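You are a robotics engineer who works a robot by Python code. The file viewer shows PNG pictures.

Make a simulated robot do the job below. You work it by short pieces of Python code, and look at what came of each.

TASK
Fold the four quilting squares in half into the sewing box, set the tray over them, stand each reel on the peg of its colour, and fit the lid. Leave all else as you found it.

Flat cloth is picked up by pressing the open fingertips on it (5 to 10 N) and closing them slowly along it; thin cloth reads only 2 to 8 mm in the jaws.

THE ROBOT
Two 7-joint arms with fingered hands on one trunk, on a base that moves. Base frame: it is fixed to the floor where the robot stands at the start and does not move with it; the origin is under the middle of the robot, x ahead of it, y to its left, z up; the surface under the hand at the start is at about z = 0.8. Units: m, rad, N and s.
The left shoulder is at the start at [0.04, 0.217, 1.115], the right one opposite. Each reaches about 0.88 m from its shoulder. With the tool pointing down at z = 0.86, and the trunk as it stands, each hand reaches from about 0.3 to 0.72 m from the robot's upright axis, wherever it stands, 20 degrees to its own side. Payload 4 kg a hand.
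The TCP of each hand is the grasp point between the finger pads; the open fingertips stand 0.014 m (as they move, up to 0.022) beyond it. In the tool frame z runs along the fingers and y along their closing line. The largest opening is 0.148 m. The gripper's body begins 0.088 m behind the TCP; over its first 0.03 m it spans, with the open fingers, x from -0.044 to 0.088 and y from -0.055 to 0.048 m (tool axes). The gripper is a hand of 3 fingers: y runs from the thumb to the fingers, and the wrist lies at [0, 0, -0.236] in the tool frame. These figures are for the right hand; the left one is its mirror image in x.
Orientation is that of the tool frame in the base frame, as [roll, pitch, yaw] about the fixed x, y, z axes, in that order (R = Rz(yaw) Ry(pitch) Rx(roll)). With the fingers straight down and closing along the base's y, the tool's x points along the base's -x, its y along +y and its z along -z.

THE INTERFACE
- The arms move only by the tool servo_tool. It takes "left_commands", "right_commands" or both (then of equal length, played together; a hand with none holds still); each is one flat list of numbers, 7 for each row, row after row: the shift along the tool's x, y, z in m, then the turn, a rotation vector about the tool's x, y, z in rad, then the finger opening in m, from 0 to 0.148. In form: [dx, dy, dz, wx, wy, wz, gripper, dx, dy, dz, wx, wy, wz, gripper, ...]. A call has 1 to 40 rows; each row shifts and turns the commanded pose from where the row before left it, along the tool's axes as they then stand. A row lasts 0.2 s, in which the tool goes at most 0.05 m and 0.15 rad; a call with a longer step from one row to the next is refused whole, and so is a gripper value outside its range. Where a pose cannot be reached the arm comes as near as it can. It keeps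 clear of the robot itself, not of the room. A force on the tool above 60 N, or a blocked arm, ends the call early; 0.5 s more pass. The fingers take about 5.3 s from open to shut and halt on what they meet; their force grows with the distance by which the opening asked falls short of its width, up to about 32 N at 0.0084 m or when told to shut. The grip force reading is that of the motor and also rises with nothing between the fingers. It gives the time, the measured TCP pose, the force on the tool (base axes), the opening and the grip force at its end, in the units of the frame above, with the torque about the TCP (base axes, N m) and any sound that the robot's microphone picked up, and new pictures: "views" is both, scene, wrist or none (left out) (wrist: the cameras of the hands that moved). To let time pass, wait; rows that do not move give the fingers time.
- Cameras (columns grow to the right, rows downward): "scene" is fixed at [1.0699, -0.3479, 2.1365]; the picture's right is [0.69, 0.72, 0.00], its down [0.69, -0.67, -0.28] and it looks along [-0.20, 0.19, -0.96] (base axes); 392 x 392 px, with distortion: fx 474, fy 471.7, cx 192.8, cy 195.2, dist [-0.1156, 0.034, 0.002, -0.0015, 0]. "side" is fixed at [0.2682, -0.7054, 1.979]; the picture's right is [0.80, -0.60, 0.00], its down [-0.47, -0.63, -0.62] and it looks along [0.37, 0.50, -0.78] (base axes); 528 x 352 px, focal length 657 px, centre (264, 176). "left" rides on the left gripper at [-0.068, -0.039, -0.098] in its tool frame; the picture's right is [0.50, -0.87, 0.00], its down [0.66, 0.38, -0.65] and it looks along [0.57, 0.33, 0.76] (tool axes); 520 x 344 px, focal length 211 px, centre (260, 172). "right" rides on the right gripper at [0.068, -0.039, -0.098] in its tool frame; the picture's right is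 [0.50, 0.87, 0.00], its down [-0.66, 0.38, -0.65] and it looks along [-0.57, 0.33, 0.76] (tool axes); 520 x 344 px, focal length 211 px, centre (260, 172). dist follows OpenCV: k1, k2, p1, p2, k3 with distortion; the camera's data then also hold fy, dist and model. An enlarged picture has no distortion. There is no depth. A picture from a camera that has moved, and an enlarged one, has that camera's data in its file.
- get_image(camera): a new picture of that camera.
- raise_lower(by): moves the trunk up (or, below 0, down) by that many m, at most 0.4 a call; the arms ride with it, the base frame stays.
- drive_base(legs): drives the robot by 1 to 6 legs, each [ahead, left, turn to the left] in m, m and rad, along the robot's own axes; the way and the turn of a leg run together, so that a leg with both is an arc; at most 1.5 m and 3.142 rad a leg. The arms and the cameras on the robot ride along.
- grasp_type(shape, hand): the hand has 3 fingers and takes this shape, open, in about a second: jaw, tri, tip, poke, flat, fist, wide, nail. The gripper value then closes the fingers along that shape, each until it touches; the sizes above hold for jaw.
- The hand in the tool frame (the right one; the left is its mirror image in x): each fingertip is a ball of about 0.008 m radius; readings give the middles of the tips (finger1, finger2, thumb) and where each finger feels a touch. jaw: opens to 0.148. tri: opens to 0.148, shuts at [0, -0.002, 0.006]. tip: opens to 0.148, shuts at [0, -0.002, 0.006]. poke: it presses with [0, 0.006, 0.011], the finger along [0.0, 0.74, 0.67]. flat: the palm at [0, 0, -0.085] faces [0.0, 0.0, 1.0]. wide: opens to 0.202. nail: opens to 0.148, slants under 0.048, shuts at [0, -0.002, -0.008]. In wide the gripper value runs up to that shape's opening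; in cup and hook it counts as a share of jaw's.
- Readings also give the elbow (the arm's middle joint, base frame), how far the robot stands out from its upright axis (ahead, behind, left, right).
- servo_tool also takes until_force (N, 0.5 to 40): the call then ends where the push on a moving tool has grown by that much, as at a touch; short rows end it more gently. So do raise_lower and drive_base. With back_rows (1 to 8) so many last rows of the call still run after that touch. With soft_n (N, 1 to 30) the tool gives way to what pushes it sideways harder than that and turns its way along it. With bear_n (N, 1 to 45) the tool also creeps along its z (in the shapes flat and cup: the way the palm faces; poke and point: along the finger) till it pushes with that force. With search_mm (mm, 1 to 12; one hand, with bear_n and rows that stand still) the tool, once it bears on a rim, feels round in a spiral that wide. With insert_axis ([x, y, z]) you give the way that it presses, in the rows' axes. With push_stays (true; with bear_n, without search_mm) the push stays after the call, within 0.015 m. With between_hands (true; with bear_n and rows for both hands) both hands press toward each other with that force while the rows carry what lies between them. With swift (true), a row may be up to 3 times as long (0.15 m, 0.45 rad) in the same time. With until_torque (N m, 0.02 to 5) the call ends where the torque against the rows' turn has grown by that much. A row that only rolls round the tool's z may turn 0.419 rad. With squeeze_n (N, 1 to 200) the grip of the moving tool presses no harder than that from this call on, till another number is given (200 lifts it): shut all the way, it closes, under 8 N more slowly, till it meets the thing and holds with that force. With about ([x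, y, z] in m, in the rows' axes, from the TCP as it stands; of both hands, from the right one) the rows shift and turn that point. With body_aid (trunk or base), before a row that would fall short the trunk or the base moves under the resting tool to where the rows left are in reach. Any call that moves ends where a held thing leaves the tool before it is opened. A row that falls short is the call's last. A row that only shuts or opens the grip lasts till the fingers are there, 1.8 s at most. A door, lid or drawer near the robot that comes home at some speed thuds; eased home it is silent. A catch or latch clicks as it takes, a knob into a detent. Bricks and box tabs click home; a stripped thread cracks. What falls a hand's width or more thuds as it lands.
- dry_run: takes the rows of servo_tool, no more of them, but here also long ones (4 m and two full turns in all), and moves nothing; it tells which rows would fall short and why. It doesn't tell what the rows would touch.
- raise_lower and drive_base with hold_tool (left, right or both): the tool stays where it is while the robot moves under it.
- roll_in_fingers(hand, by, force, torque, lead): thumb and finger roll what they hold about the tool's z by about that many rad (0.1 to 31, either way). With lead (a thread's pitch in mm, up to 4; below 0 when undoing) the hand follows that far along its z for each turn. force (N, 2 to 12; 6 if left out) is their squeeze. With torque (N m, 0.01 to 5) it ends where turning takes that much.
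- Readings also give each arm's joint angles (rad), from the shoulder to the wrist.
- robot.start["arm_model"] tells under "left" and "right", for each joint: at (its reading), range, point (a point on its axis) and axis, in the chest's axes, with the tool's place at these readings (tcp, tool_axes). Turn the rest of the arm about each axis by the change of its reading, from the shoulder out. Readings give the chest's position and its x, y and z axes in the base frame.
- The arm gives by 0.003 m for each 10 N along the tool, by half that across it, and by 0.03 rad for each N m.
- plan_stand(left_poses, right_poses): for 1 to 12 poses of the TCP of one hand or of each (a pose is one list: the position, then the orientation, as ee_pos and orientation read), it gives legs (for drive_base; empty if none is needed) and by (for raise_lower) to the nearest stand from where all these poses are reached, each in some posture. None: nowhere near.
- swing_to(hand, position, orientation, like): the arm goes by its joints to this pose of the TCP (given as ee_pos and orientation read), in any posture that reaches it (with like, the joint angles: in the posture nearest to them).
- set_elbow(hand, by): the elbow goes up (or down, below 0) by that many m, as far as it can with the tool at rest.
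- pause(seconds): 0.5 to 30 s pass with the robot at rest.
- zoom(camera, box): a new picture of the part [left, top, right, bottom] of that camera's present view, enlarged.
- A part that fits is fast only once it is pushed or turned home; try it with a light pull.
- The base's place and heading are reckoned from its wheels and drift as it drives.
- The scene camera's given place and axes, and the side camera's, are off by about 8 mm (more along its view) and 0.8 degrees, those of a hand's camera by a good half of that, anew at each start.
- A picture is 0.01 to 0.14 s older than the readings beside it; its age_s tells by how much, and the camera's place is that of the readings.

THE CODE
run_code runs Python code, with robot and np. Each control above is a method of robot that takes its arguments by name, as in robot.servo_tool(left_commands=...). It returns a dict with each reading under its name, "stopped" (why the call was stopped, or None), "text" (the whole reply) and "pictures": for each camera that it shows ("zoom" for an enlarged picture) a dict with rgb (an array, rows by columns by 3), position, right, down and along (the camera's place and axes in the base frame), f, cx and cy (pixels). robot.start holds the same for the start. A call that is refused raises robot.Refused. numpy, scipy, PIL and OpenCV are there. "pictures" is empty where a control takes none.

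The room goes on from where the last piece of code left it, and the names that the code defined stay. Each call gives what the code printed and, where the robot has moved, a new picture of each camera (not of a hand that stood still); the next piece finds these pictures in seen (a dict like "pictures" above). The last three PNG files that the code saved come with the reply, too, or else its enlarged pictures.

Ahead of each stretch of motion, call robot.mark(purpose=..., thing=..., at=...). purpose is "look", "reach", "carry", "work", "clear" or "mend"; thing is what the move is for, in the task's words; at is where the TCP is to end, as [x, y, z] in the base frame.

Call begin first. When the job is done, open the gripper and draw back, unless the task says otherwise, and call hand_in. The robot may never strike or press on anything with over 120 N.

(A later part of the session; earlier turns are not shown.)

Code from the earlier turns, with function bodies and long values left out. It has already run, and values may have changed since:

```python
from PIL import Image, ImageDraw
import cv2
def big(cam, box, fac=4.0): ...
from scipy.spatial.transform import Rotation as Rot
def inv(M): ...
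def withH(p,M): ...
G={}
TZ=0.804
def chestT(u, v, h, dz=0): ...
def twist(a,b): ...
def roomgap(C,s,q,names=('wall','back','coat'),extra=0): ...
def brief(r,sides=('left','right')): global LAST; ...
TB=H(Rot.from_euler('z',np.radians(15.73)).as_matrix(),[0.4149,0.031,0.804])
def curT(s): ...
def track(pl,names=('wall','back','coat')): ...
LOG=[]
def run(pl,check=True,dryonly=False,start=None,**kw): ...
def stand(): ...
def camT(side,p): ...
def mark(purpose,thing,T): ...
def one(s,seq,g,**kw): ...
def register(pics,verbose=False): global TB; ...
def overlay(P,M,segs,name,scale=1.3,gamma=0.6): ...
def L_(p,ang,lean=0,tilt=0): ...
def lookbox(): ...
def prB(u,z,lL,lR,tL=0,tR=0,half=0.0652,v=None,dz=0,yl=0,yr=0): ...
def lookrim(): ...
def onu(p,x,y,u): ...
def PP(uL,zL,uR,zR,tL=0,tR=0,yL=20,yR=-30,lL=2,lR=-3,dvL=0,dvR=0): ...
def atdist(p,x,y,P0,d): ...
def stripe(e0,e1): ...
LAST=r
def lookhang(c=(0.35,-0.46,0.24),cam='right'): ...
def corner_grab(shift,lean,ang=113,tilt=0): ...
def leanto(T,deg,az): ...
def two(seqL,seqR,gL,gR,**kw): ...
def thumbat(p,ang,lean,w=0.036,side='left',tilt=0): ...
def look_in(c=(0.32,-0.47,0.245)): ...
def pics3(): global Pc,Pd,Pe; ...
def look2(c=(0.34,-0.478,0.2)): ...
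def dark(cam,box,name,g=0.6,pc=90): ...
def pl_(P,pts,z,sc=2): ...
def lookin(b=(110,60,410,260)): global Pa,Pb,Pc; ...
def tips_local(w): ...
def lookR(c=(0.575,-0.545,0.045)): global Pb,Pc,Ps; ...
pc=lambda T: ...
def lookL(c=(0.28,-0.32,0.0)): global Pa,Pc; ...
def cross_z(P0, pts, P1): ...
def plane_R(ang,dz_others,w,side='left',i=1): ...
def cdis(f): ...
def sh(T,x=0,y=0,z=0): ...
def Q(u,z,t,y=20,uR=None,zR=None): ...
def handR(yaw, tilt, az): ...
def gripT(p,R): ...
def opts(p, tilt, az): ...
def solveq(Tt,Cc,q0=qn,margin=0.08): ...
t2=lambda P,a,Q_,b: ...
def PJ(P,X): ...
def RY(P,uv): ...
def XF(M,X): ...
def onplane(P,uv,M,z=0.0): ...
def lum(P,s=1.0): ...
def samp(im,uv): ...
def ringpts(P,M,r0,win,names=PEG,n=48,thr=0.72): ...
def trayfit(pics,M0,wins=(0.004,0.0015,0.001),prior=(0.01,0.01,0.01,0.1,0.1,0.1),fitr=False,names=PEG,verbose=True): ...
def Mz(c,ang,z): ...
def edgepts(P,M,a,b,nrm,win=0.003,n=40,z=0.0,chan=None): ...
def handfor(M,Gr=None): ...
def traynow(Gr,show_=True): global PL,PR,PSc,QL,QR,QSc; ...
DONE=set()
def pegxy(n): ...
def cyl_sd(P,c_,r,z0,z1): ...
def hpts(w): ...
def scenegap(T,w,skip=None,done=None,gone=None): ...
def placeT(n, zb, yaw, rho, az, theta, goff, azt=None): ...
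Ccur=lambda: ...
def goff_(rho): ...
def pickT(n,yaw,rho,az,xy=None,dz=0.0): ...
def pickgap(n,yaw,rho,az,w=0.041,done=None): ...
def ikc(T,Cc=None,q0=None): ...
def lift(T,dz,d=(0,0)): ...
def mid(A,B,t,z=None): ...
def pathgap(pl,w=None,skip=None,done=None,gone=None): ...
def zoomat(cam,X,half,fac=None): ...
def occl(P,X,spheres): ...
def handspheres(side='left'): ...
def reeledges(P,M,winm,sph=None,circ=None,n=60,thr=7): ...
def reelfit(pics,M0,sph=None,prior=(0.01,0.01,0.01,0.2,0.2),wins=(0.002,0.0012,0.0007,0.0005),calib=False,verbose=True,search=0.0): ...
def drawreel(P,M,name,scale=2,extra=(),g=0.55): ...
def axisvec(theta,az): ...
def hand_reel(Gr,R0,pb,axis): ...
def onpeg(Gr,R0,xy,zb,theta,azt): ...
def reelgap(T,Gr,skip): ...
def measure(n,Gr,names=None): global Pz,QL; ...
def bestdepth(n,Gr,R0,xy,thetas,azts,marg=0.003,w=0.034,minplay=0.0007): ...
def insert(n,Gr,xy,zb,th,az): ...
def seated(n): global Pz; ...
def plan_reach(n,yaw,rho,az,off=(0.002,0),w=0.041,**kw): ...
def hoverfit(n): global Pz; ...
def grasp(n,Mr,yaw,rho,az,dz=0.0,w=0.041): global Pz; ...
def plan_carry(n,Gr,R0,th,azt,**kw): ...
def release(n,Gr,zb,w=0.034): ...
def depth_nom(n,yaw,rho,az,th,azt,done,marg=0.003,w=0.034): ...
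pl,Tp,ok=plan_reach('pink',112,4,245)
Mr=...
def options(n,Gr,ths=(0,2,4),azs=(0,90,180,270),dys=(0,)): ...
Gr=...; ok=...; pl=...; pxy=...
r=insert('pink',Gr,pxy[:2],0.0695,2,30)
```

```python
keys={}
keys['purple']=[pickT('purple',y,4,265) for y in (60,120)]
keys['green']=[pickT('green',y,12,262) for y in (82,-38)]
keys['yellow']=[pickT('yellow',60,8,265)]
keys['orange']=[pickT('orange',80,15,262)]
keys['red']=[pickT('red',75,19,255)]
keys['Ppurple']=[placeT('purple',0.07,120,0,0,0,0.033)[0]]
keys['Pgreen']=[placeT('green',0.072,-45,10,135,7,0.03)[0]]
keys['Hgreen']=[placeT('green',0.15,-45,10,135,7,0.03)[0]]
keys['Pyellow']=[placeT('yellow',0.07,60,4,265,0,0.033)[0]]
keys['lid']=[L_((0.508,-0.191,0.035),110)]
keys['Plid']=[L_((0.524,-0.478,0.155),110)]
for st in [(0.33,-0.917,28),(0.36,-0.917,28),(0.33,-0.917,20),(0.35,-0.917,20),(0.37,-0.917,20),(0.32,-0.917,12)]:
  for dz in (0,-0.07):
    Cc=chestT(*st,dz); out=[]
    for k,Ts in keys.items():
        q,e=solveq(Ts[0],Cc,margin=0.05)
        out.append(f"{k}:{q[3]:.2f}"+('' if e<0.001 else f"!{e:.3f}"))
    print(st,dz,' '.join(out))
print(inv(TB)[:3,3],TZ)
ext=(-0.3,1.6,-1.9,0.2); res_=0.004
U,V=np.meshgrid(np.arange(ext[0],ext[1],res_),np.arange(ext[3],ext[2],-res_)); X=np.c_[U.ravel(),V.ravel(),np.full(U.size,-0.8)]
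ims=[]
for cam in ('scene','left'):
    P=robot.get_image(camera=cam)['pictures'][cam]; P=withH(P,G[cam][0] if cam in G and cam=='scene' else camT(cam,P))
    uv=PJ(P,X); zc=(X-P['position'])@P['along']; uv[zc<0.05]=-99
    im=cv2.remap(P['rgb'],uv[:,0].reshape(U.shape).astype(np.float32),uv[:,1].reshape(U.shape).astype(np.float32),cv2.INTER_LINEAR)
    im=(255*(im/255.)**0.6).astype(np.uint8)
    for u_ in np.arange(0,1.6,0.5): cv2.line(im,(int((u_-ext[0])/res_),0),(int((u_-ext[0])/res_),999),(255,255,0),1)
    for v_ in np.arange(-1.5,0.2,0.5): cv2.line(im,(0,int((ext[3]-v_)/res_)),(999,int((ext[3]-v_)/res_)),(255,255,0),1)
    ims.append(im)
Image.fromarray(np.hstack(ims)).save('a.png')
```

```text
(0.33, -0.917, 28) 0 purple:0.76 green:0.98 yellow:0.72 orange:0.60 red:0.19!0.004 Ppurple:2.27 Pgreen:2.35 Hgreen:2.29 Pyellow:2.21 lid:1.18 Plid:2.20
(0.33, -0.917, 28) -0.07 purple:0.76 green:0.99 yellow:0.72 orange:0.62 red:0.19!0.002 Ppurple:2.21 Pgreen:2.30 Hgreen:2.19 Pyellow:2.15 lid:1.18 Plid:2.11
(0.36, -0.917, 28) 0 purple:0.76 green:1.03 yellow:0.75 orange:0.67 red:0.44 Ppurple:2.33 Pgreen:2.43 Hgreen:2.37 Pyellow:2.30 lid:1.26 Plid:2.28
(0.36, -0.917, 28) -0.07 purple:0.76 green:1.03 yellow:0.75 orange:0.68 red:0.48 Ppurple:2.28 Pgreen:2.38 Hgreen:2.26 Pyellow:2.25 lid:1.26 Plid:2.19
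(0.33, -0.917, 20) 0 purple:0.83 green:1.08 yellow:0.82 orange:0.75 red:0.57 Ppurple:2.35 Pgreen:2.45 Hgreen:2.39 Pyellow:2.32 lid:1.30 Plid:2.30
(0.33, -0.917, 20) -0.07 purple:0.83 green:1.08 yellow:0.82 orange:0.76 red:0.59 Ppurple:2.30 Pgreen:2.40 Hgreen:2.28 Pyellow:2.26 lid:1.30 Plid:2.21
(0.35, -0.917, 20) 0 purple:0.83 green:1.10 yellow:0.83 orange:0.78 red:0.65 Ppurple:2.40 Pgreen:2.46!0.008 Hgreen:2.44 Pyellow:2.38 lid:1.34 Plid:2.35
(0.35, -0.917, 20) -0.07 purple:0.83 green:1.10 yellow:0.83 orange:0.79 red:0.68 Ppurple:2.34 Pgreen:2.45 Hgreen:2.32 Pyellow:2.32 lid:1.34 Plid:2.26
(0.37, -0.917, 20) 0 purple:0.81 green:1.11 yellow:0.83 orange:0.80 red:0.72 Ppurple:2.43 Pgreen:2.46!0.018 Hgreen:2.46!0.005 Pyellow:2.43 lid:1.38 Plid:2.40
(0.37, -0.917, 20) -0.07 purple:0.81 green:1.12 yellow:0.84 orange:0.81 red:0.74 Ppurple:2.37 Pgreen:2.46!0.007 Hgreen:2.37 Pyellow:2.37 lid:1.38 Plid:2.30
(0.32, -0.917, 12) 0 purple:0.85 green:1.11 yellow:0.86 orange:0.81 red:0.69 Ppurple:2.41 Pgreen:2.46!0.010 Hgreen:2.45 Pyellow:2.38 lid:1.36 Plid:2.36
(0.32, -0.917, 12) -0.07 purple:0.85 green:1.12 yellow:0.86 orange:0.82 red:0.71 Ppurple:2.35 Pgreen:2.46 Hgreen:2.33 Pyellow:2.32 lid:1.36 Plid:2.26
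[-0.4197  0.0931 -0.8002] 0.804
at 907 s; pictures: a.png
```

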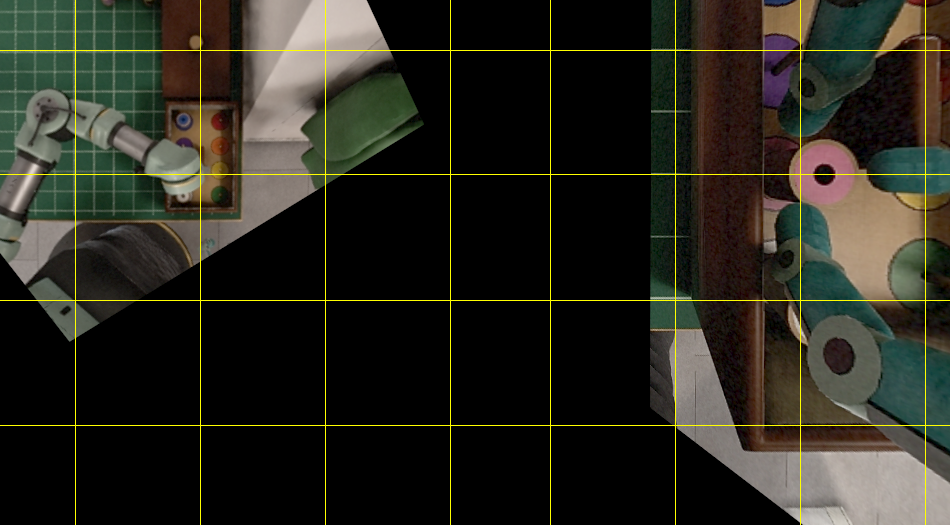

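```python
cdis(twist); print(stand())
PSc=big('scene',[0,270,200,392],5.0); QSc=withH(PSc,G['scene'][0])
segs=[(np.array([-0.027,-0.635,0]),np.array([0.628,-0.635,0]))]
st=stand(); Mb=Mz(st[:2],st[2],0)
for a_,l_ in ((0.2,0.2),(0.15,0.15)):
    segs+=[(XF(Mb,p)[0],XF(Mb,q)[0]) for p,q in [((a_,l_,0),(a_,-l_,0)),((a_,l_,0),(-a_,l_,0))]]
overlay(PSc,G['scene'][0],segs,'a',scale=1.0,gamma=0.45)
PR=big('right',[300,0,520,260],3.0); overlay(PR,camT('right',PR),segs,'b',scale=1.0,gamma=0.45)
```

```text
3 np radians b 2 a 2 - =th np radians a 2 th 2 / + =h np array b None 2 np array a None 2 - =d
4 np sinc th 2 / np pi / =k float np cos h d 0 * np sin h d 1 * + k / float np sin h d 0 * np cos h d 1 * + k / float th
(np.float64(0.21249972941595874), np.float64(-0.9192426579782048), np.float64(47.10878952528495))
at 907 s; pictures: a.png, b.png
```

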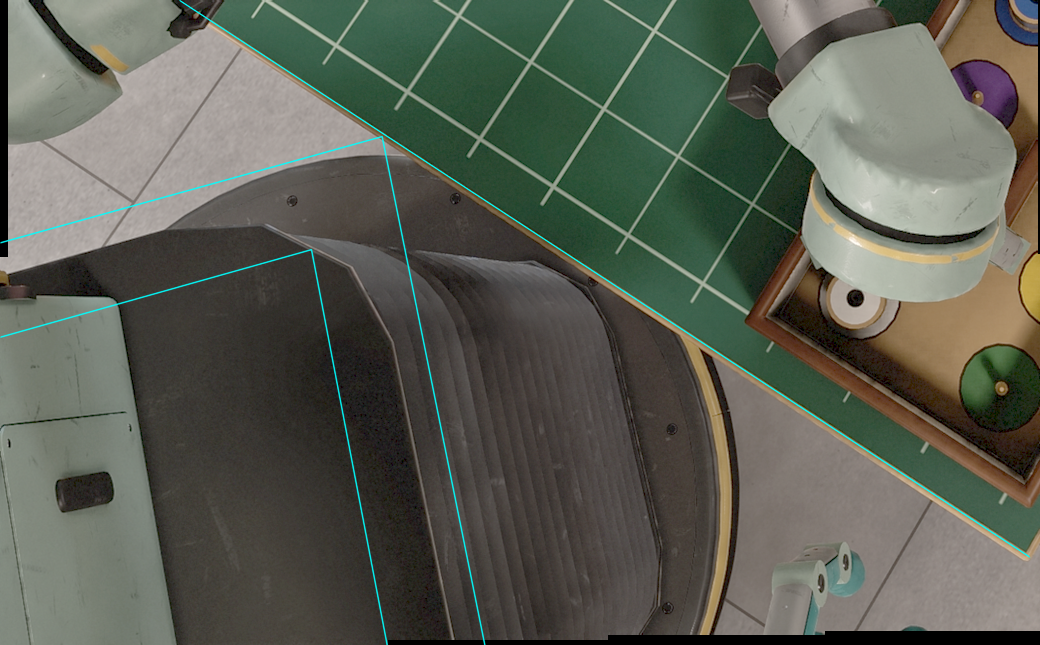

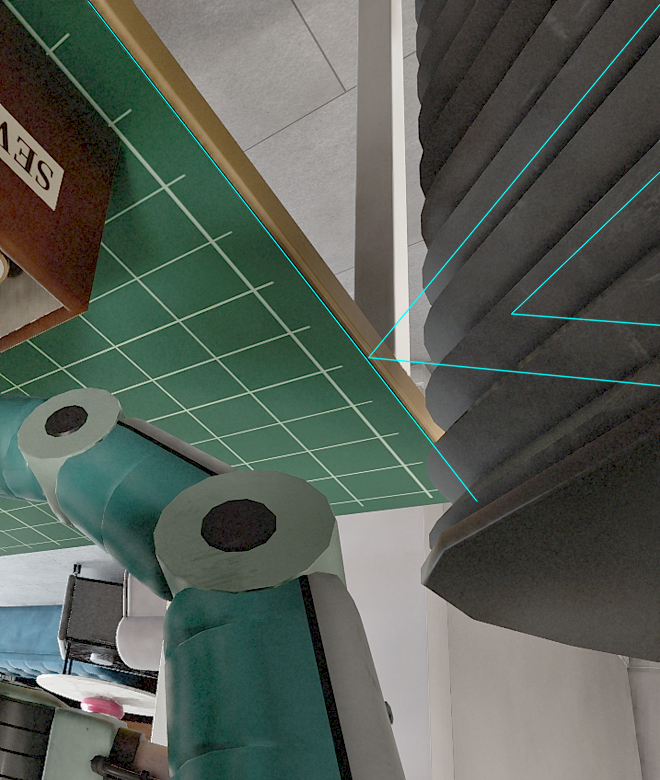

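```python
for y in (70,80,90,100): print(y,pickgap('purple',y,3,268))
T0=curT('left'); Tw=gripT((0.37,-0.29,0.165),handR(100,2,265))
seq=[lift(T0,0.06),mid(T0,Tw,0.4,0.18),Tw]
pl=one('left',seq,[0.0326,0.0326,0.036,0.041],vmax=0.04)
t=run(pl,dryonly=True); print([scenegap(inv(TB)@T,g) for T,g in zip(*pl['left'])])
A_=stand(); M_=(0.268,-0.924,33.0); B_=(0.315,-0.908,21.0)
legs=[list(twist(A_,M_)),list(twist(M_,B_))]; print(legs)
for s_ in (M_,B_):
    Cc=chestT(*s_); print(np.round(solveq(Tw,Cc,np.array(LAST['left_joint angles']))[0],2),roomgap(Cc,'right',np.array(LAST['right_joint angles'])),np.round((Cc@inv(Ccur())@curT('right'))[:3,3],3))
```

```text
70 (0.0168, 'ryellow')
80 (0.021, 'ryellow')
90 (0.0152, 'ryellow')
100 (0.0094, 'ryellow')
DRY 10 rows: every row is in reach
[(0.0079, 'box-u'), (0.0202, 'box-u'), (0.0382, 'box-u'), (0.0419, 'box-u'), (0.0465, 'box-u'), (0.044, 'box-u'), (0.0428, 'box-u'), (0.0491, 'box-u'), (0.0625, 'box-u'), (0.071, 'box-u')]
[[0.03952014002165783, -0.0394562754374292, -0.2462448306871101], [0.049231085185432656, -0.0070944084753593525, -0.20943951023931956]]
[ 1.75  1.29 -1.48  1.72 -2.34  2.29  0.78] {'wall': 0.801, 'back': 0.391, 'coat': 0.155} [ 0.665 -0.777  0.282]
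[ 1.52  1.75 -1.2   1.96 -2.36  2.37  0.71] {'wall': 0.87, 'back': 0.459, 'coat': 0.2} [ 0.734 -0.846  0.282]
at 907 s; pictures: scene, side
```

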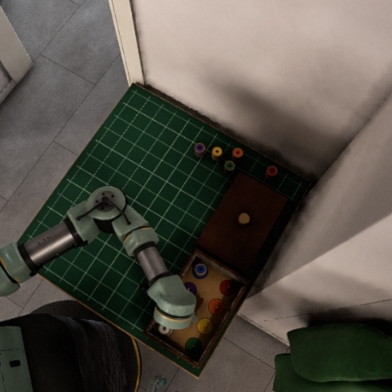

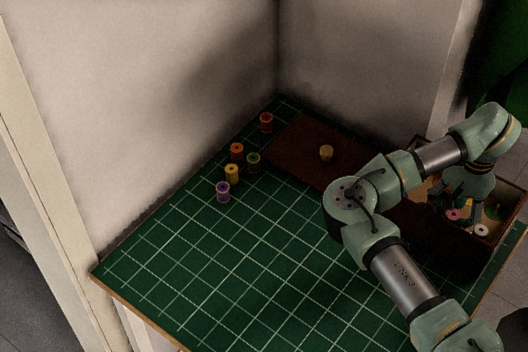

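```python
Tp=pickT('purple',82,3,268)
mark('reach','purple reel',Tp)
run(pl)
r=robot.drive_base(legs=legs,hold_tool='left'); LOG.append(r); brief(r)
print(r['text'][:200])
PL=big('left',[0,0,520,344],1.5); PR=big('right',[0,0,520,344],1.5); register([('left',PL),('right',PR)])
print(stand(),curT('left')[:3,3],curT('right')[:3,3])
```

```text
10 rows
t 910.5 stopped: None | robot [0.8848, -0.801, 1.099]
  left pos [ 0.8622 -0.1536  0.9711] F [0.8, -0.2, 0.5] T [0.04, 0.16, 0.01] w 0.0388 gf 0.0 q [1.726, 0.775, -1.524, 1.421, -2.26, 2.142, 0.834] elb [0.627, -0.311, 1.16]
  >> left joints allow a turn about the tool's z of: [4.014, -2.443]
  >> stops so far: 1
t 915.2 stopped: None | robot [0.9783, -0.7587, 0.635]
  left pos [ 0.8678 -0.1538  0.9715] F [0.9, 0.2, 0.2] T [-0.03, 0.17, 0.01] w 0.0388 gf 0.2 q [1.812, 1.749, -1.442, 1.986, -2.459, 2.468, 0.663] elb [0.638, -0.29, 1.11]
  right pos [ 1.3641 -0.5912  1.0907] F [-0.4, 0.5, 0.1] T [-0.12, -0.01, 0.02] w 0.0334 gf 0.0 q [1.686, 0.733, -1.004, 2.251, 2.32, -1.895, -0.311] elb [1.504, -0.922, 1.164]
  >> stops so far: 1
time: 915.2
left_ee_pos: [0.8678, -0.1538, 0.9715]
left_orientation: [-3.103, -0.009, 0.449]
left_wrist_force: [0.9, 0.2, 0.2]
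left_wrist_torque: [-0.03, 0.17, 0.01]
left_grip_width: 0.0388
left_gripp
left 489 [-0.0043 -0.0002 -0.0002] 0.00018
right 228 [-0.0006  0.0038 -0.0016] 0.00034
stand [ 0.3152 -0.9048 20.8762]
(np.float64(0.3151987161877712), np.float64(-0.9047797529095707), np.float64(20.87615275512393)) [ 0.37   -0.2911  0.172 ] [ 0.7312 -0.8452  0.2921]
at 915 s; pictures: scene, right, left, side, 3047_zoom.png, 3048_zoom.png, 3049_zoom.png
```

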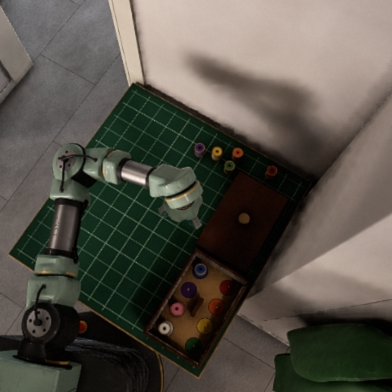

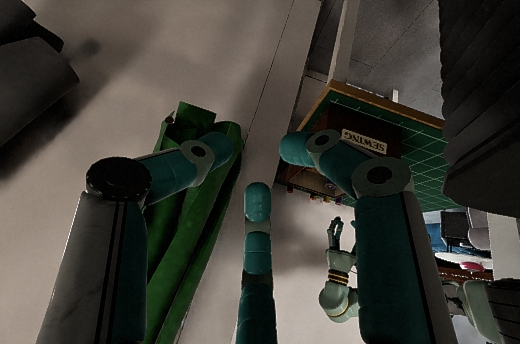

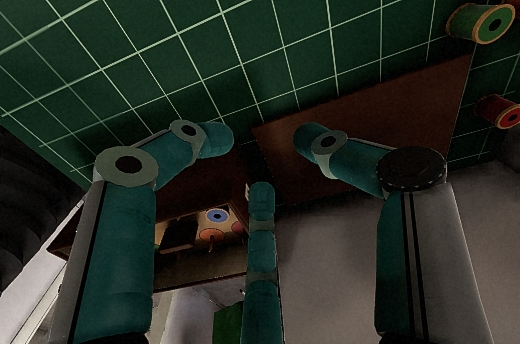

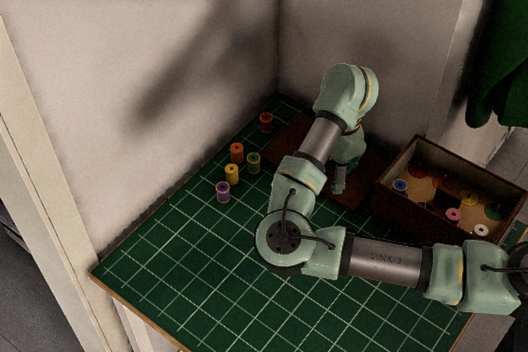

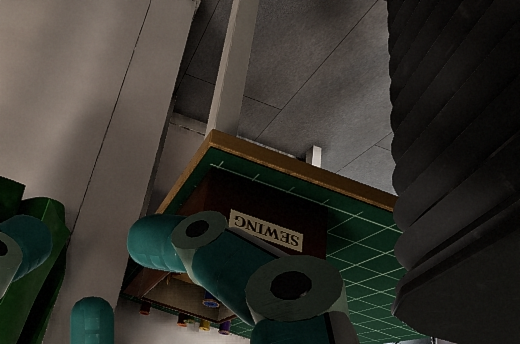

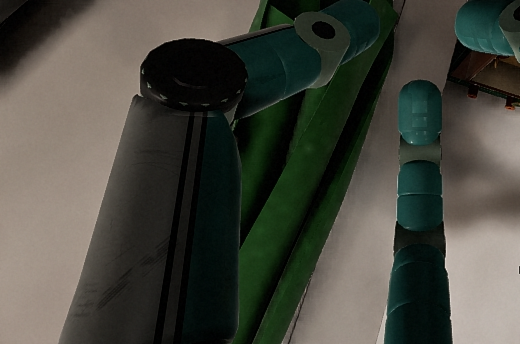

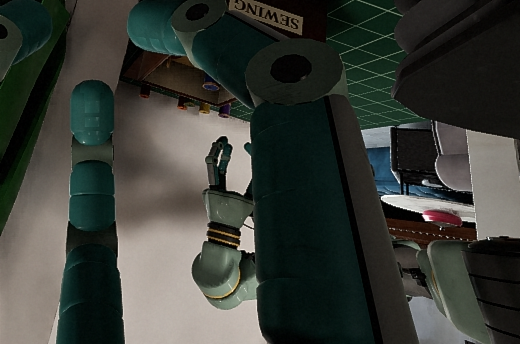

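```python
Tp=pickT('purple',82,3,268); Th=lift(Tp,0.045); T0=curT('left')
pl=one('left',[mid(T0,Th,0.8,0.125),Th],0.041,vmax=0.04)
t=run(pl,dryonly=True); print(pathgap(pl),track(pl))
if t['text'].startswith('every'):
    run(pl); Mr=hoverfit('purple')
```

```text
DRY 9 rows: every row is in reach
(0.0307, 'rpurple') {'left': (array([ 1.67,  1.57, -1.65,  0.89, -2.2 ,  1.87, -0.21]), array([ 0.171, -0.338,  0.316]), {'wall': 0.045, 'back': 0.195, 'coat': 0.309})}
9 rows
t 918.0 stopped: None | robot [0.9782, -0.7588, 0.635]
  left pos [0.7279 0.037  0.8844] F [1.3, -0.4, 1.2] T [0.07, 0.22, 0.02] w 0.0389 gf 0.0 q [1.553, 1.587, -1.52, 0.922, -2.217, 1.88, -0.204] elb [0.685, -0.254, 1.116]
  >> left joints allow a turn about the tool's z of: [2.793, -3.142]
  >> stops so far: 1
reel n [[56, 56, 26, 19, 21, 21]] med|e| 0.039 bottom [ 0.2862 -0.069   0.    ] tilt 0.0 az 117
shift mm [0.7 0.8]
at 918 s; pictures: scene, left, side, a.png
```

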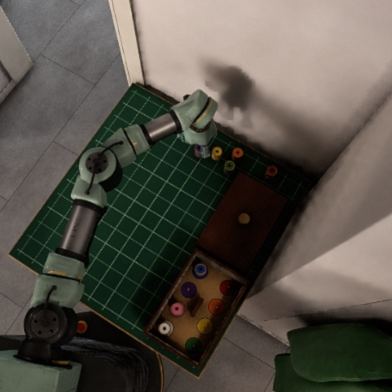

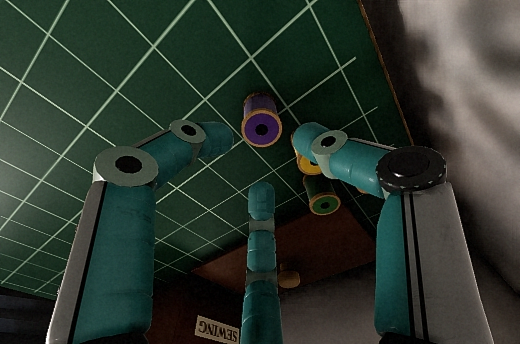

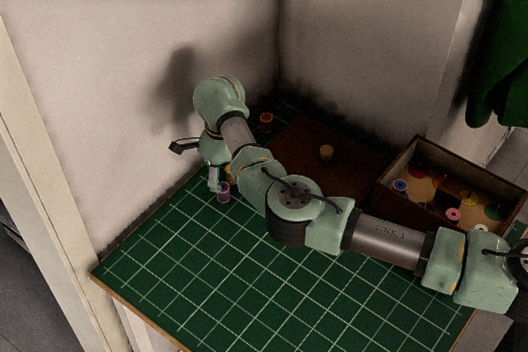

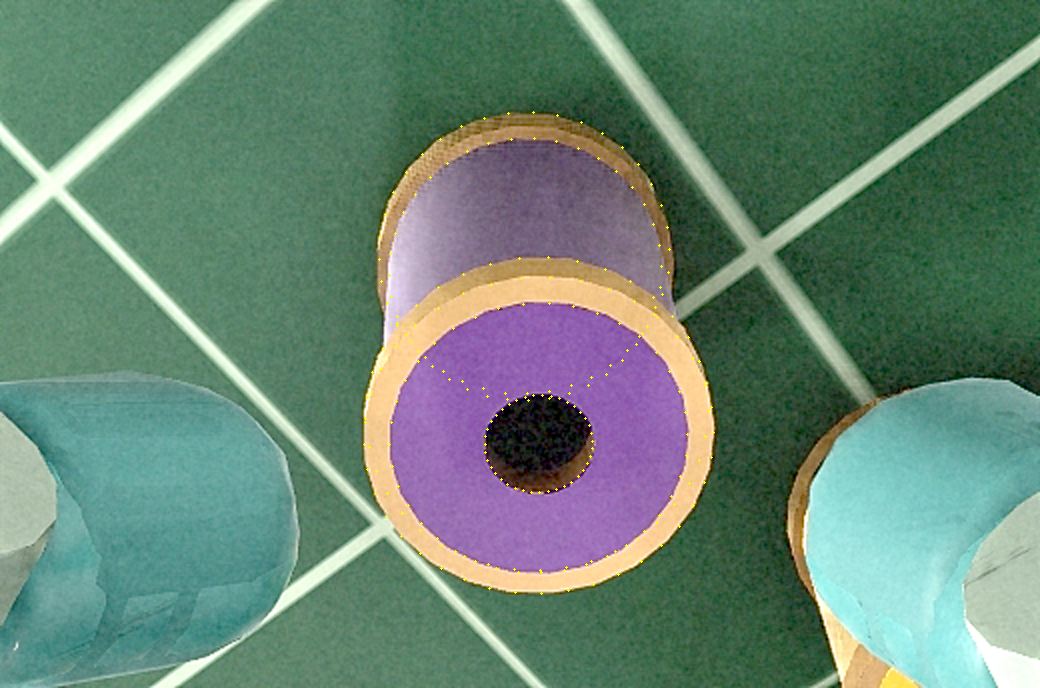

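```python
Gr,ok=grasp('purple',Mr,82,3,268,dz=-0.0005)
if ok:
    pl,Th,ok=plan_carry('purple',Gr,handR(120,2,306),1,0)
    if ok:
        mark('carry','purple reel',lift(Th,-0.028)); run(pl); Gr,pxy=measure('purple',Gr)
        options('purple',Gr,azs=range(0,360,45))
```

```text
5 rows
t 919.5 stopped: None | robot [0.9782, -0.7588, 0.635]
  left pos [0.7281 0.0369 0.8395] F [0.5, -0.3, 1.2] T [0.04, 0.09, 0.01] w 0.0389 gf 0.1 q [1.442, 1.578, -1.606, 0.911, -1.998, 1.669, -0.112] elb [0.688, -0.253, 1.11]
  >> left joints allow a turn about the tool's z of: [2.793, -2.967]
  >> stops so far: 1
t 920.9 stopped: None | robot [0.9782, -0.7588, 0.635]
  left pos [0.7283 0.0371 0.8391] F [0.3, -0.2, 1.3] T [0.03, 0.06, 0.01] w 0.025 gf 5.3 q [1.442, 1.578, -1.607, 0.909, -1.997, 1.667, -0.112] elb [0.688, -0.253, 1.11]
  >> left_touch: [[-0.011, 0.0061, 0.006], [0.0139, 0.006, 0.0055], [0.001, -0.0144, 0.0069]]
  >> left joints allow a turn about the tool's z of: [2.793, -2.967]
  >> stops so far: 1
reel n [[52, 48, 25, 13, 20, 21]] med|e| 0.034 bottom [ 0.2861 -0.0694  0.0005] tilt 1.1 az 52
DRY 18 rows: every row is in reach
hand (0.0158, 'box-u') reel (0.0162, '-u') other hand 0.3734 [ 1.5   1.33 -1.27  2.33 -2.29  2.31  1.89] {'wall': 0.045, 'back': 0.119, 'coat': 0.205} arm gap 0.313
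18 rows
t 925.7 stopped: None | robot [0.9782, -0.7588, 0.635]
  left pos [ 1.0182 -0.2748  0.9351] F [0.7, -0.4, 1.0] T [0.07, 0.12, 0.01] w 0.0256 gf 7.9 q [1.499, 1.339, -1.251, 2.344, -2.283, 2.314, 1.892] elb [0.766, -0.215, 1.115]
  >> left_touch: [[-0.0118, 0.007, 0.0064], [0.0124, 0.0067, 0.0055], [0.0009, -0.0153, 0.0051]]
  >> left joints allow a turn about the tool's z of: [5.061, -1.396]
  >> stops so far: 1
reel n [[54, 53, 22, 10, 17, 21]] med|e| 0.042 bottom [ 0.4806 -0.4469  0.0974] tilt 1.9 az -34
n [87] med|e| mm 0.105 r 0.0216 pos [ 0.5241 -0.479   0.0581] rpy [  0.08  -0.17 -89.88]
peg [ 0.48   -0.4491  0.058 ] nominal [ 0.4801 -0.4485] rel tilt 2.5 in hand [-0.0008  0.0009  0.0385]
0 (0.07, 0, 0, (0.0031, 'handle'), np.float64(1.6))
0 (0.07, 2, 90, (0.0032, 'handle'), np.float64(1.42))
0 (0.07, 4, 90, (0.0035, 'handle'), np.float64(1.24))
at 926 s; pictures: scene, left, side, c.png, a.png, b.png
```

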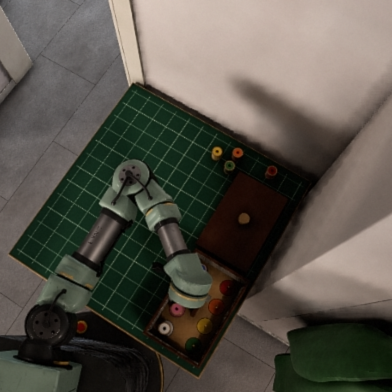

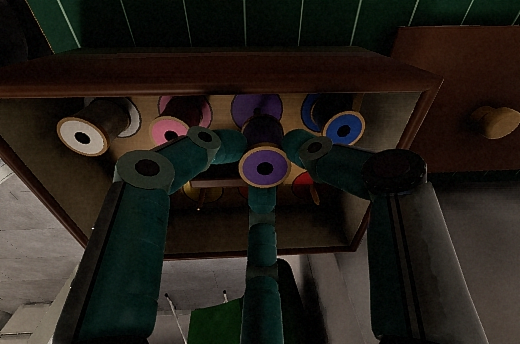

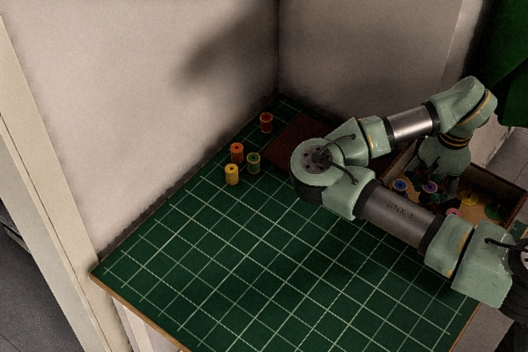

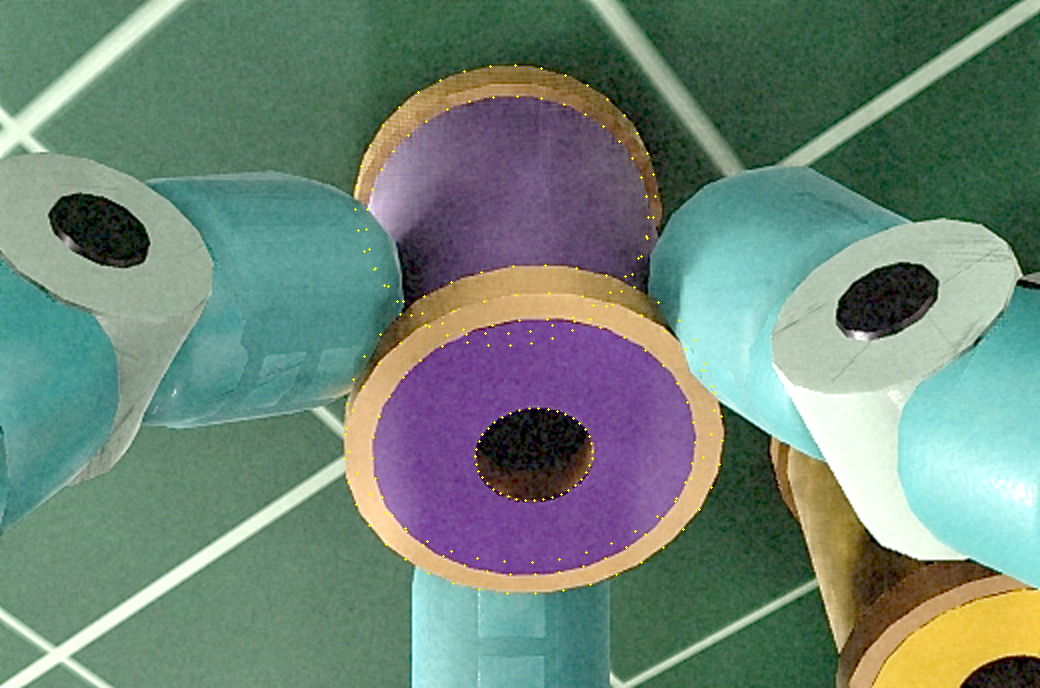

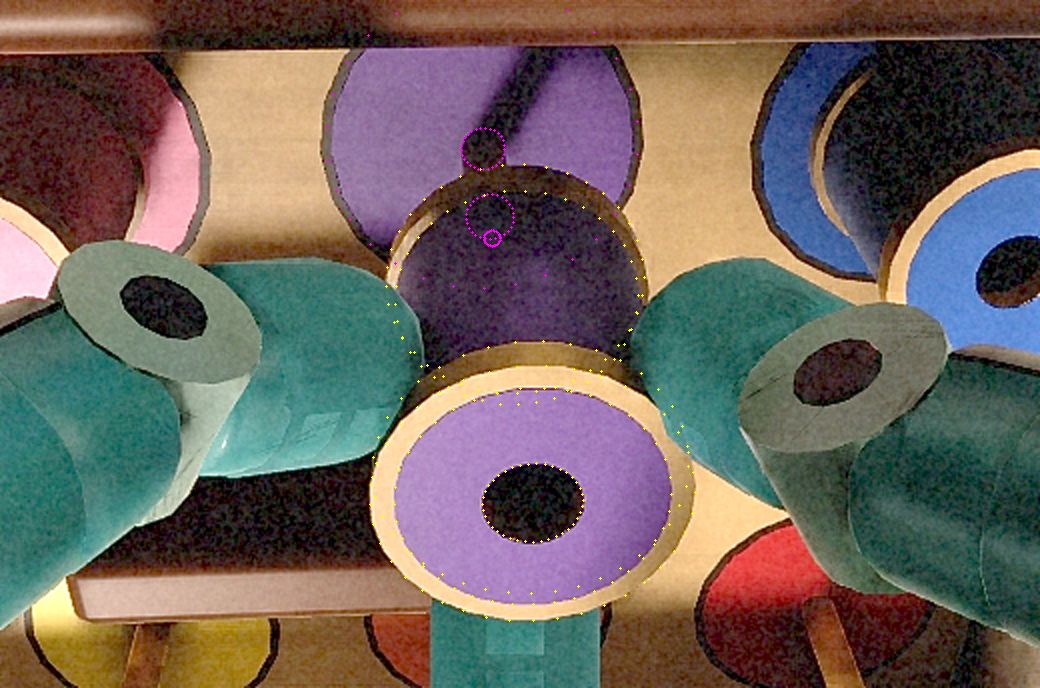

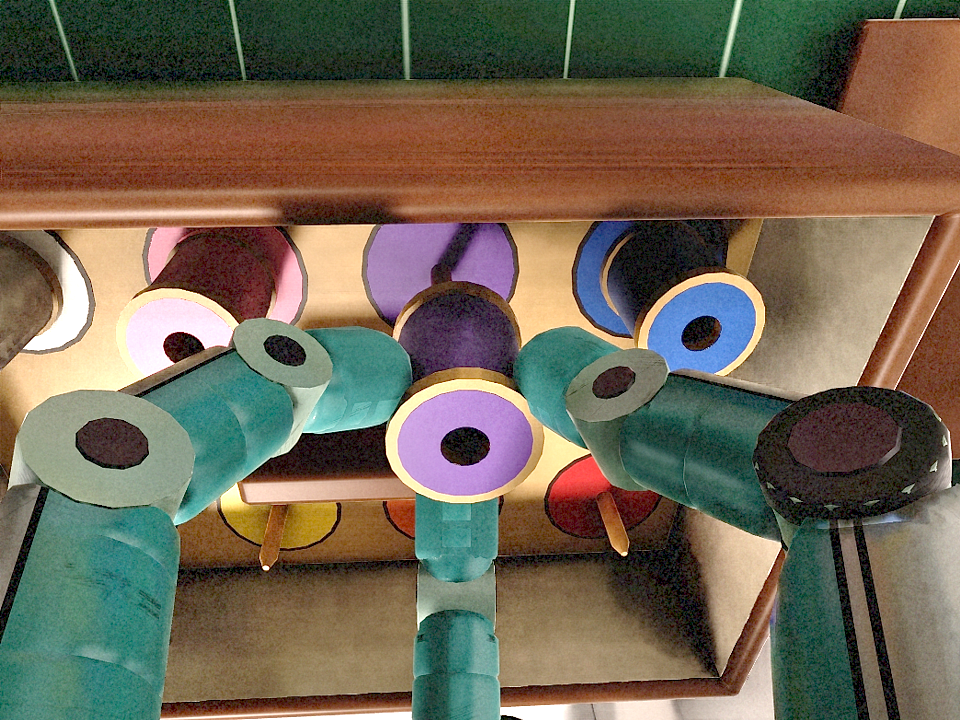

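```python
r=insert('purple',Gr,pxy[:2],0.070,1,60)
if r['stopped'] is None: release('purple',Gr,0.070)
# green: outer finger toward az -45 at the peg
for outer in (-30,-10,10,50,70,90,110,130):
    for rho in (9,12):
        T=pickT('green',outer,rho,outer+180); q,e,g=ikc(T,q0=np.array([1.5,1.4,-1.6,1,-2,1.7,0.]))
        print(outer,rho,pickgap('green',outer,rho,outer+180,w=0.039),np.round(q,2),round(e,4),g)
```

```text
8 rows
t 927.7 stopped: None | robot [0.9782, -0.7588, 0.635]
  left pos [ 1.017  -0.2759  0.9081] F [1.0, -0.2, 0.7] T [0.03, 0.17, 0.02] w 0.0256 gf 7.6 q [1.396, 1.374, -1.246, 2.353, -2.255, 2.169, 1.95] elb [0.754, -0.22, 1.106]
  >> left_touch: [[-0.012, 0.007, 0.0066], [0.0136, 0.0076, 0.0054], [0.0008, -0.0152, 0.0048]]
  >> left joints allow a turn about the tool's z of: [5.061, -1.047]
  >> stops so far: 1
err [-0.0001  0.0002  0.0004]
reel n [[55, 54, 24, 12, 17, 14]] med|e| 0.04 bottom [ 0.4798 -0.4488  0.0705] tilt 1.0 az 50
n [103] med|e| mm 0.077 r 0.0216 pos [ 0.5242 -0.4792  0.0585] rpy [ -0.2   -0.04 -89.7 ]
peg [ 0.4801 -0.4495  0.0586] nominal [ 0.4801 -0.4485] rel tilt 2.6 in hand [-0.0008  0.0009  0.0384]
axis off peg mm 0.78 bottom above tray mm 11.9
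t 928.9 stopped: None | robot [0.9782, -0.7588, 0.635]
  left pos [ 1.0168 -0.276   0.9081] F [1.0, -0.1, 1.1] T [0.01, 0.18, 0.02] w 0.0334 gf 0.0 q [1.396, 1.374, -1.246, 2.353, -2.255, 2.169, 1.95] elb [0.754, -0.22, 1.106]
  >> left joints allow a turn about the tool's z of: [5.061, -1.047]
  >> stops so far: 1
reel n [[51, 55, 15, 17, 10, 8]] med|e| 0.039 bottom [ 0.4807 -0.4478  0.0584] tilt 0.8 az -160
purple off peg mm [0.6 0.7] z 0.0584
DONE {'blue', 'white', 'purple', 'pink'}
-30 9 (-0.0095, 'rorange') [ 1.47  1.24 -1.69  0.39 -1.79  1.79 -2.32] 0.0002 0.042
-30 12 (-0.0111, 'rorange') [ 1.43  1.17 -1.69  0.19 -1.73  1.86 -2.48] 0.0016 0.032
-10 9 (-0.0047, 'rorange') [ 1.47  1.35 -1.65  0.64 -1.79  1.68 -1.79] 0.0001 0.027
-10 12 (-0.0046, 'rorange') [ 1.44  1.36 -1.64  0.62 -1.73  1.65 -1.82] 0.0002 0.026
10 9 (0.0041, 'ryellow') [ 1.46  1.41 -1.63  0.8  -1.82  1.59 -1.31] 0.0001 0.02
10 12 (0.0027, 'ryellow') [ 1.44  1.45 -1.62  0.83 -1.75  1.53 -1.3 ] 0.0001 0.021
50 9 (-0.0028, 'ryellow') [ 1.46  1.47 -1.61  0.98 -1.94  1.52 -0.43] 0.0001 0.03
50 12 (-0.004, 'ryellow') [ 1.44  1.51 -1.61  1.06 -1.92  1.43 -0.35] 0.0 0.034
70 9 (-0.001, 'rorange') [ 1.46  1.46 -1.61  1.02 -2.02  1.54 -0.03] 0.0001 0.047
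70 12 (-0.0003, 'rorange') [ 1.44  1.5  -1.61  1.11 -2.03  1.46  0.06] 0.0002 0.052
90 9 (-0.0047, 'rorange') [ 1.46  1.44 -1.61  1.02 -2.09  1.58  0.33] 0.0002 0.069
90 12 (-0.0041, 'rorange') [ 1.45  1.47 -1.61  1.11 -2.12  1.53  0.42] 0.0 0.074
110 9 (-0.001, 'rorange') [ 1.46  1.4  -1.61  0.98 -2.14  1.65  0.65] 0.0 0.08
110 12 (-0.0004, 'rorange') [ 1.46  1.42 -1.61  1.06 -2.19  1.62  0.74] 0.0 0.085
130 9 (0.0041, 'lid') [ 1.47  1.35 -1.61  0.9  -2.18  1.72  0.94] 0.0 0.077
130 12 (0.0026, 'lid') [ 1.46  1.36 -1.62  0.96 -2.24  1.71  1.01] 0.0001 0.081
at 929 s; pictures: scene, left, side, b.png, a.png
```

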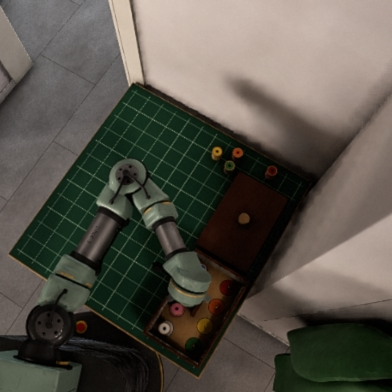

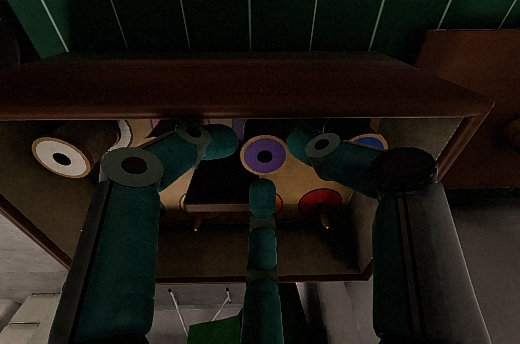

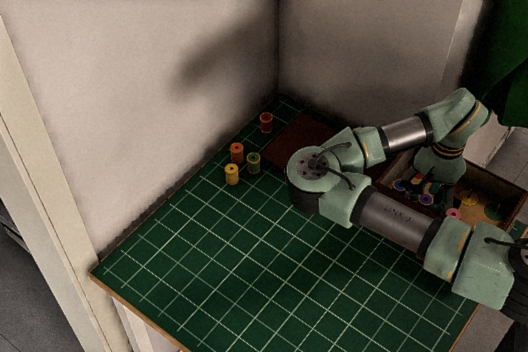

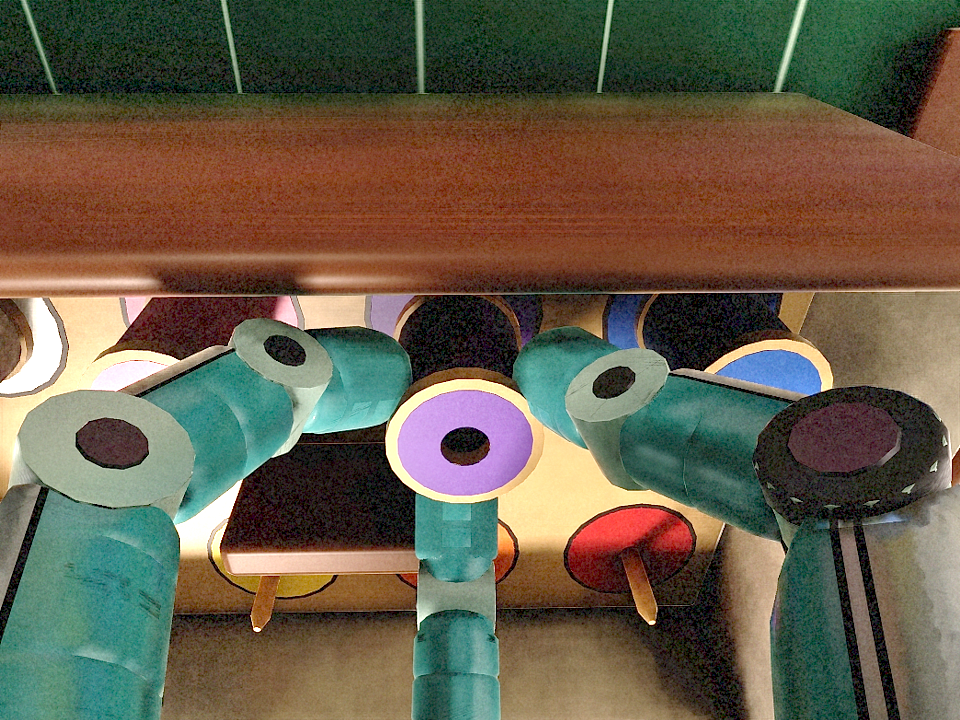

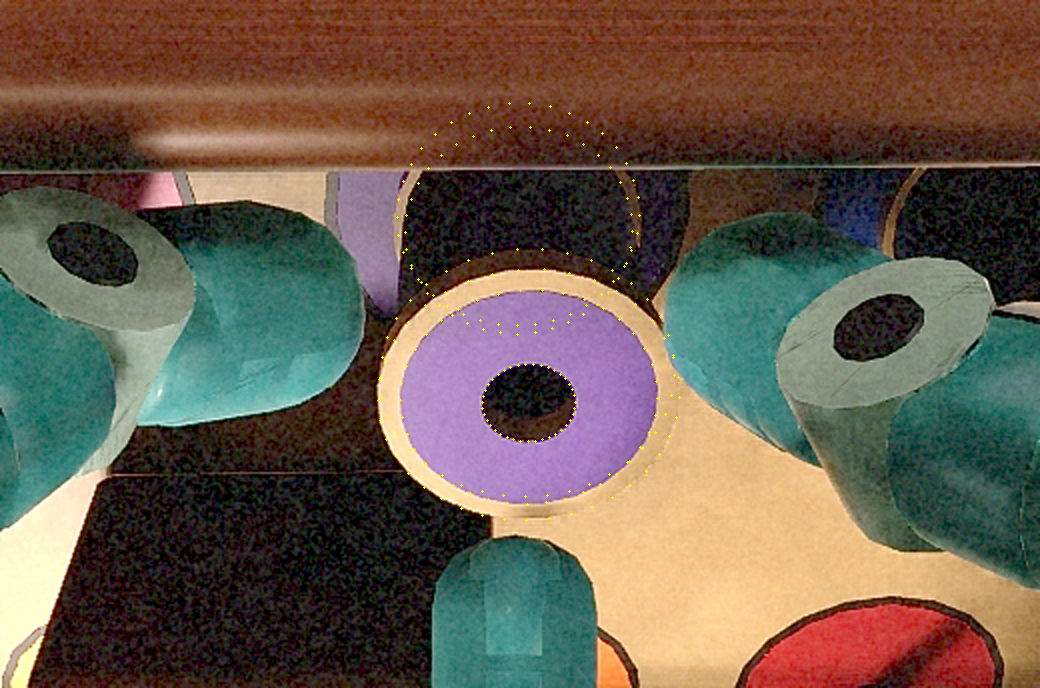

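```python
D0=set(DONE)
print('green corner',[round(depth_nom('green',-45,10,135,7.5,135,d),4) for d in (D0,D0|{'yellow'})])
print('red corner',[round(depth_nom('red',45,r_,225,7,225,d),4) for r_ in (12,16) for d in (D0,D0|{'orange','yellow'})])
for y in (55,60,65,70):
    T=pickT('yellow',y,5,265); q,e,g=ikc(T,q0=np.array([1.5,1.4,-1.6,1,-2,1.7,0.])); print('yellow',y,pickgap('yellow',y,5,265,w=0.039),np.round(q,2),round(e,4),g)
for outer in (35,45,55,125,135):
    T=pickT('green',outer,11,outer+180); q,e,g=ikc(T,q0=np.array([1.5,1.4,-1.6,1,-2,1.7,0.])); print('green',outer,pickgap('green',outer,11,outer+180,w=0.039,done=D0|{'yellow'}),np.round(q,2),round(e,4),g)
for rho in (10,12,14):
  for y in (30,60):
    T=pickT('orange',y,rho,260); q,e,g=ikc(T,q0=np.array([1.5,1.4,-1.6,1,-2,1.7,0.])); print('orange',rho,y,pickgap('orange',y,rho,260,w=0.039,done=D0|{'yellow','green'}),np.round(q,2),round(e,4),g)
for rho in (16,18,20):
  for y in (70,-50,190):
    T=pickT('red',y,rho,250); q,e,g=ikc(T,q0=np.array([1.5,1.4,-1.6,1,-2,1.7,np.radians(y-75)])); print('red',rho,y,pickgap('red',y,rho,250,w=0.039,done=D0|{'yellow','green'}),np.round(q,2),round(e,4),g)
```

```text
green corner [0.0666, 0.0717]
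red corner [0.0656, 0.0727, 0.0605, 0.0758]
yellow 55 (0.006, 'boxwall') [ 1.48  1.43 -1.64  0.77 -1.99  1.63 -0.56] 0.0 0.01
yellow 60 (0.0099, 'boxwall') [ 1.47  1.43 -1.64  0.77 -1.99  1.63 -0.48] 0.0 0.013
yellow 65 (0.0105, 'rgreen') [ 1.47  1.43 -1.64  0.77 -1.99  1.63 -0.39] 0.0002 0.017
yellow 70 (0.0077, 'rgreen') [ 1.47  1.43 -1.64  0.77 -1.99  1.63 -0.3 ] 0.0001 0.021
green 35 (0.0127, 'lid') [ 1.44  1.49 -1.61  0.98 -1.86  1.47 -0.71] 0.0001 0.024
green 45 (0.0106, 'rorange') [ 1.44  1.49 -1.61  1.02 -1.9   1.46 -0.49] 0.0001 0.03
green 55 (0.0057, 'rorange') [ 1.44  1.5  -1.61  1.05 -1.95  1.46 -0.27] 0.0 0.037
green 125 (0.003, 'lid') [ 1.46  1.37 -1.61  0.97 -2.21  1.69  0.92] 0.0 0.081
green 135 (0.0034, 'lid') [ 1.47  1.34 -1.61  0.91 -2.23  1.73  1.05] 0.0001 0.079
orange 10 30 (-0.0228, 'boxwall') [ 1.46  1.26 -1.64  0.55 -1.95  1.53 -1.  ] 0.0001 -0.018
orange 10 60 (-0.0111, 'boxwall') [ 1.45  1.26 -1.61  0.54 -1.96  1.54 -0.48] 0.0001 -0.007
orange 12 30 (-0.019, 'boxwall') [ 1.46  1.32 -1.63  0.67 -1.96  1.48 -0.91] 0.0001 -0.014
orange 12 60 (-0.0074, 'boxwall') [ 1.44  1.32 -1.61  0.67 -1.98  1.49 -0.39] 0.0001 -0.003
orange 14 30 (-0.0151, 'boxwall') [ 1.45  1.36 -1.63  0.76 -1.98  1.43 -0.82] 0.0 -0.01
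orange 14 60 (-0.0036, 'boxwall') [ 1.43  1.36 -1.6   0.76 -1.99  1.44 -0.3 ] 0.0001 0.001
red 16 70 (0.0039, 'boxwall') [ 1.44  1.   -1.55  0.31 -1.96  1.42 -0.23] 0.0002 0.007
red 16 -50 (0.0115, 'lid') [ 1.44  1.   -1.55  0.31 -1.96  1.42 -2.33] 0.0002 0.039
red 16 190 (0.0115, 'lid') [ 1.44  1.   -1.55  0.31 -1.96  1.42  1.86] 0.0002 0.039
red 18 70 (0.0074, 'boxwall') [ 1.43  1.09 -1.56  0.52 -1.99  1.37 -0.08] 0.0001 0.01
red 18 -50 (0.0105, 'lid') [ 1.43  1.09 -1.56  0.52 -1.99  1.37 -2.18] 0.0001 0.041
red 18 190 (0.0105, 'lid') [ 1.43  1.09 -1.56  0.52 -1.99  1.37  2.01] 0.0001 0.041
red 20 70 (0.0096, 'lid') [ 1.42  1.15 -1.56  0.65 -2.01  1.32  0.02] 0.0001 0.014
red 20 -50 (0.0096, 'lid') [ 1.42  1.15 -1.56  0.65 -2.01  1.32 -2.08] 0.0001 0.041
red 20 190 (0.0096, 'lid') [ 1.42  1.15 -1.56  0.65 -2.01  1.32  2.11] 0.0001 0.041
at 929 s; pictures: none, as the robot has not moved
```

```python
pl,Tp,ok=plan_reach('yellow',66,7,266,off=(0.0007,0.0008),w=0.039)
if ok:
    mark('reach','yellow reel',Tp); run(pl); Mr=hoverfit('yellow')
```

```text
DRY 15 rows: every row is in reach
gaps [(0.0086, 'box-u'), (0.0211, 'box-u'), (0.0329, 'box-u')] (0.0182, 'boxwall') pick (0.0097, 'rgreen') [ 1.49  1.47 -1.46  0.86 -2.22  1.79 -0.39] {'wall': 0.02, 'back': 0.119, 'coat': 0.209}
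15 rows
t 933.1 stopped: None | robot [0.9782, -0.7588, 0.635]
  left pos [0.772  0.0662 0.8822] F [0.6, -0.3, 0.6] T [0.06, 0.13, 0.02] w 0.0374 gf 0.1 q [1.354, 1.496, -1.293, 0.897, -2.25, 1.812, -0.377] elb [0.713, -0.238, 1.11]
  >> left joints allow a turn about the tool's z of: [2.618, -3.316]
  >> stops so far: 1
reel n [[51, 57, 29, 20, 14, 17]] med|e| 0.035 bottom [ 0.3372 -0.0518  0.0001] tilt 0.0 az 101
shift mm [1.1 1.2]
at 933 s; pictures: scene, left, side, a.png
```

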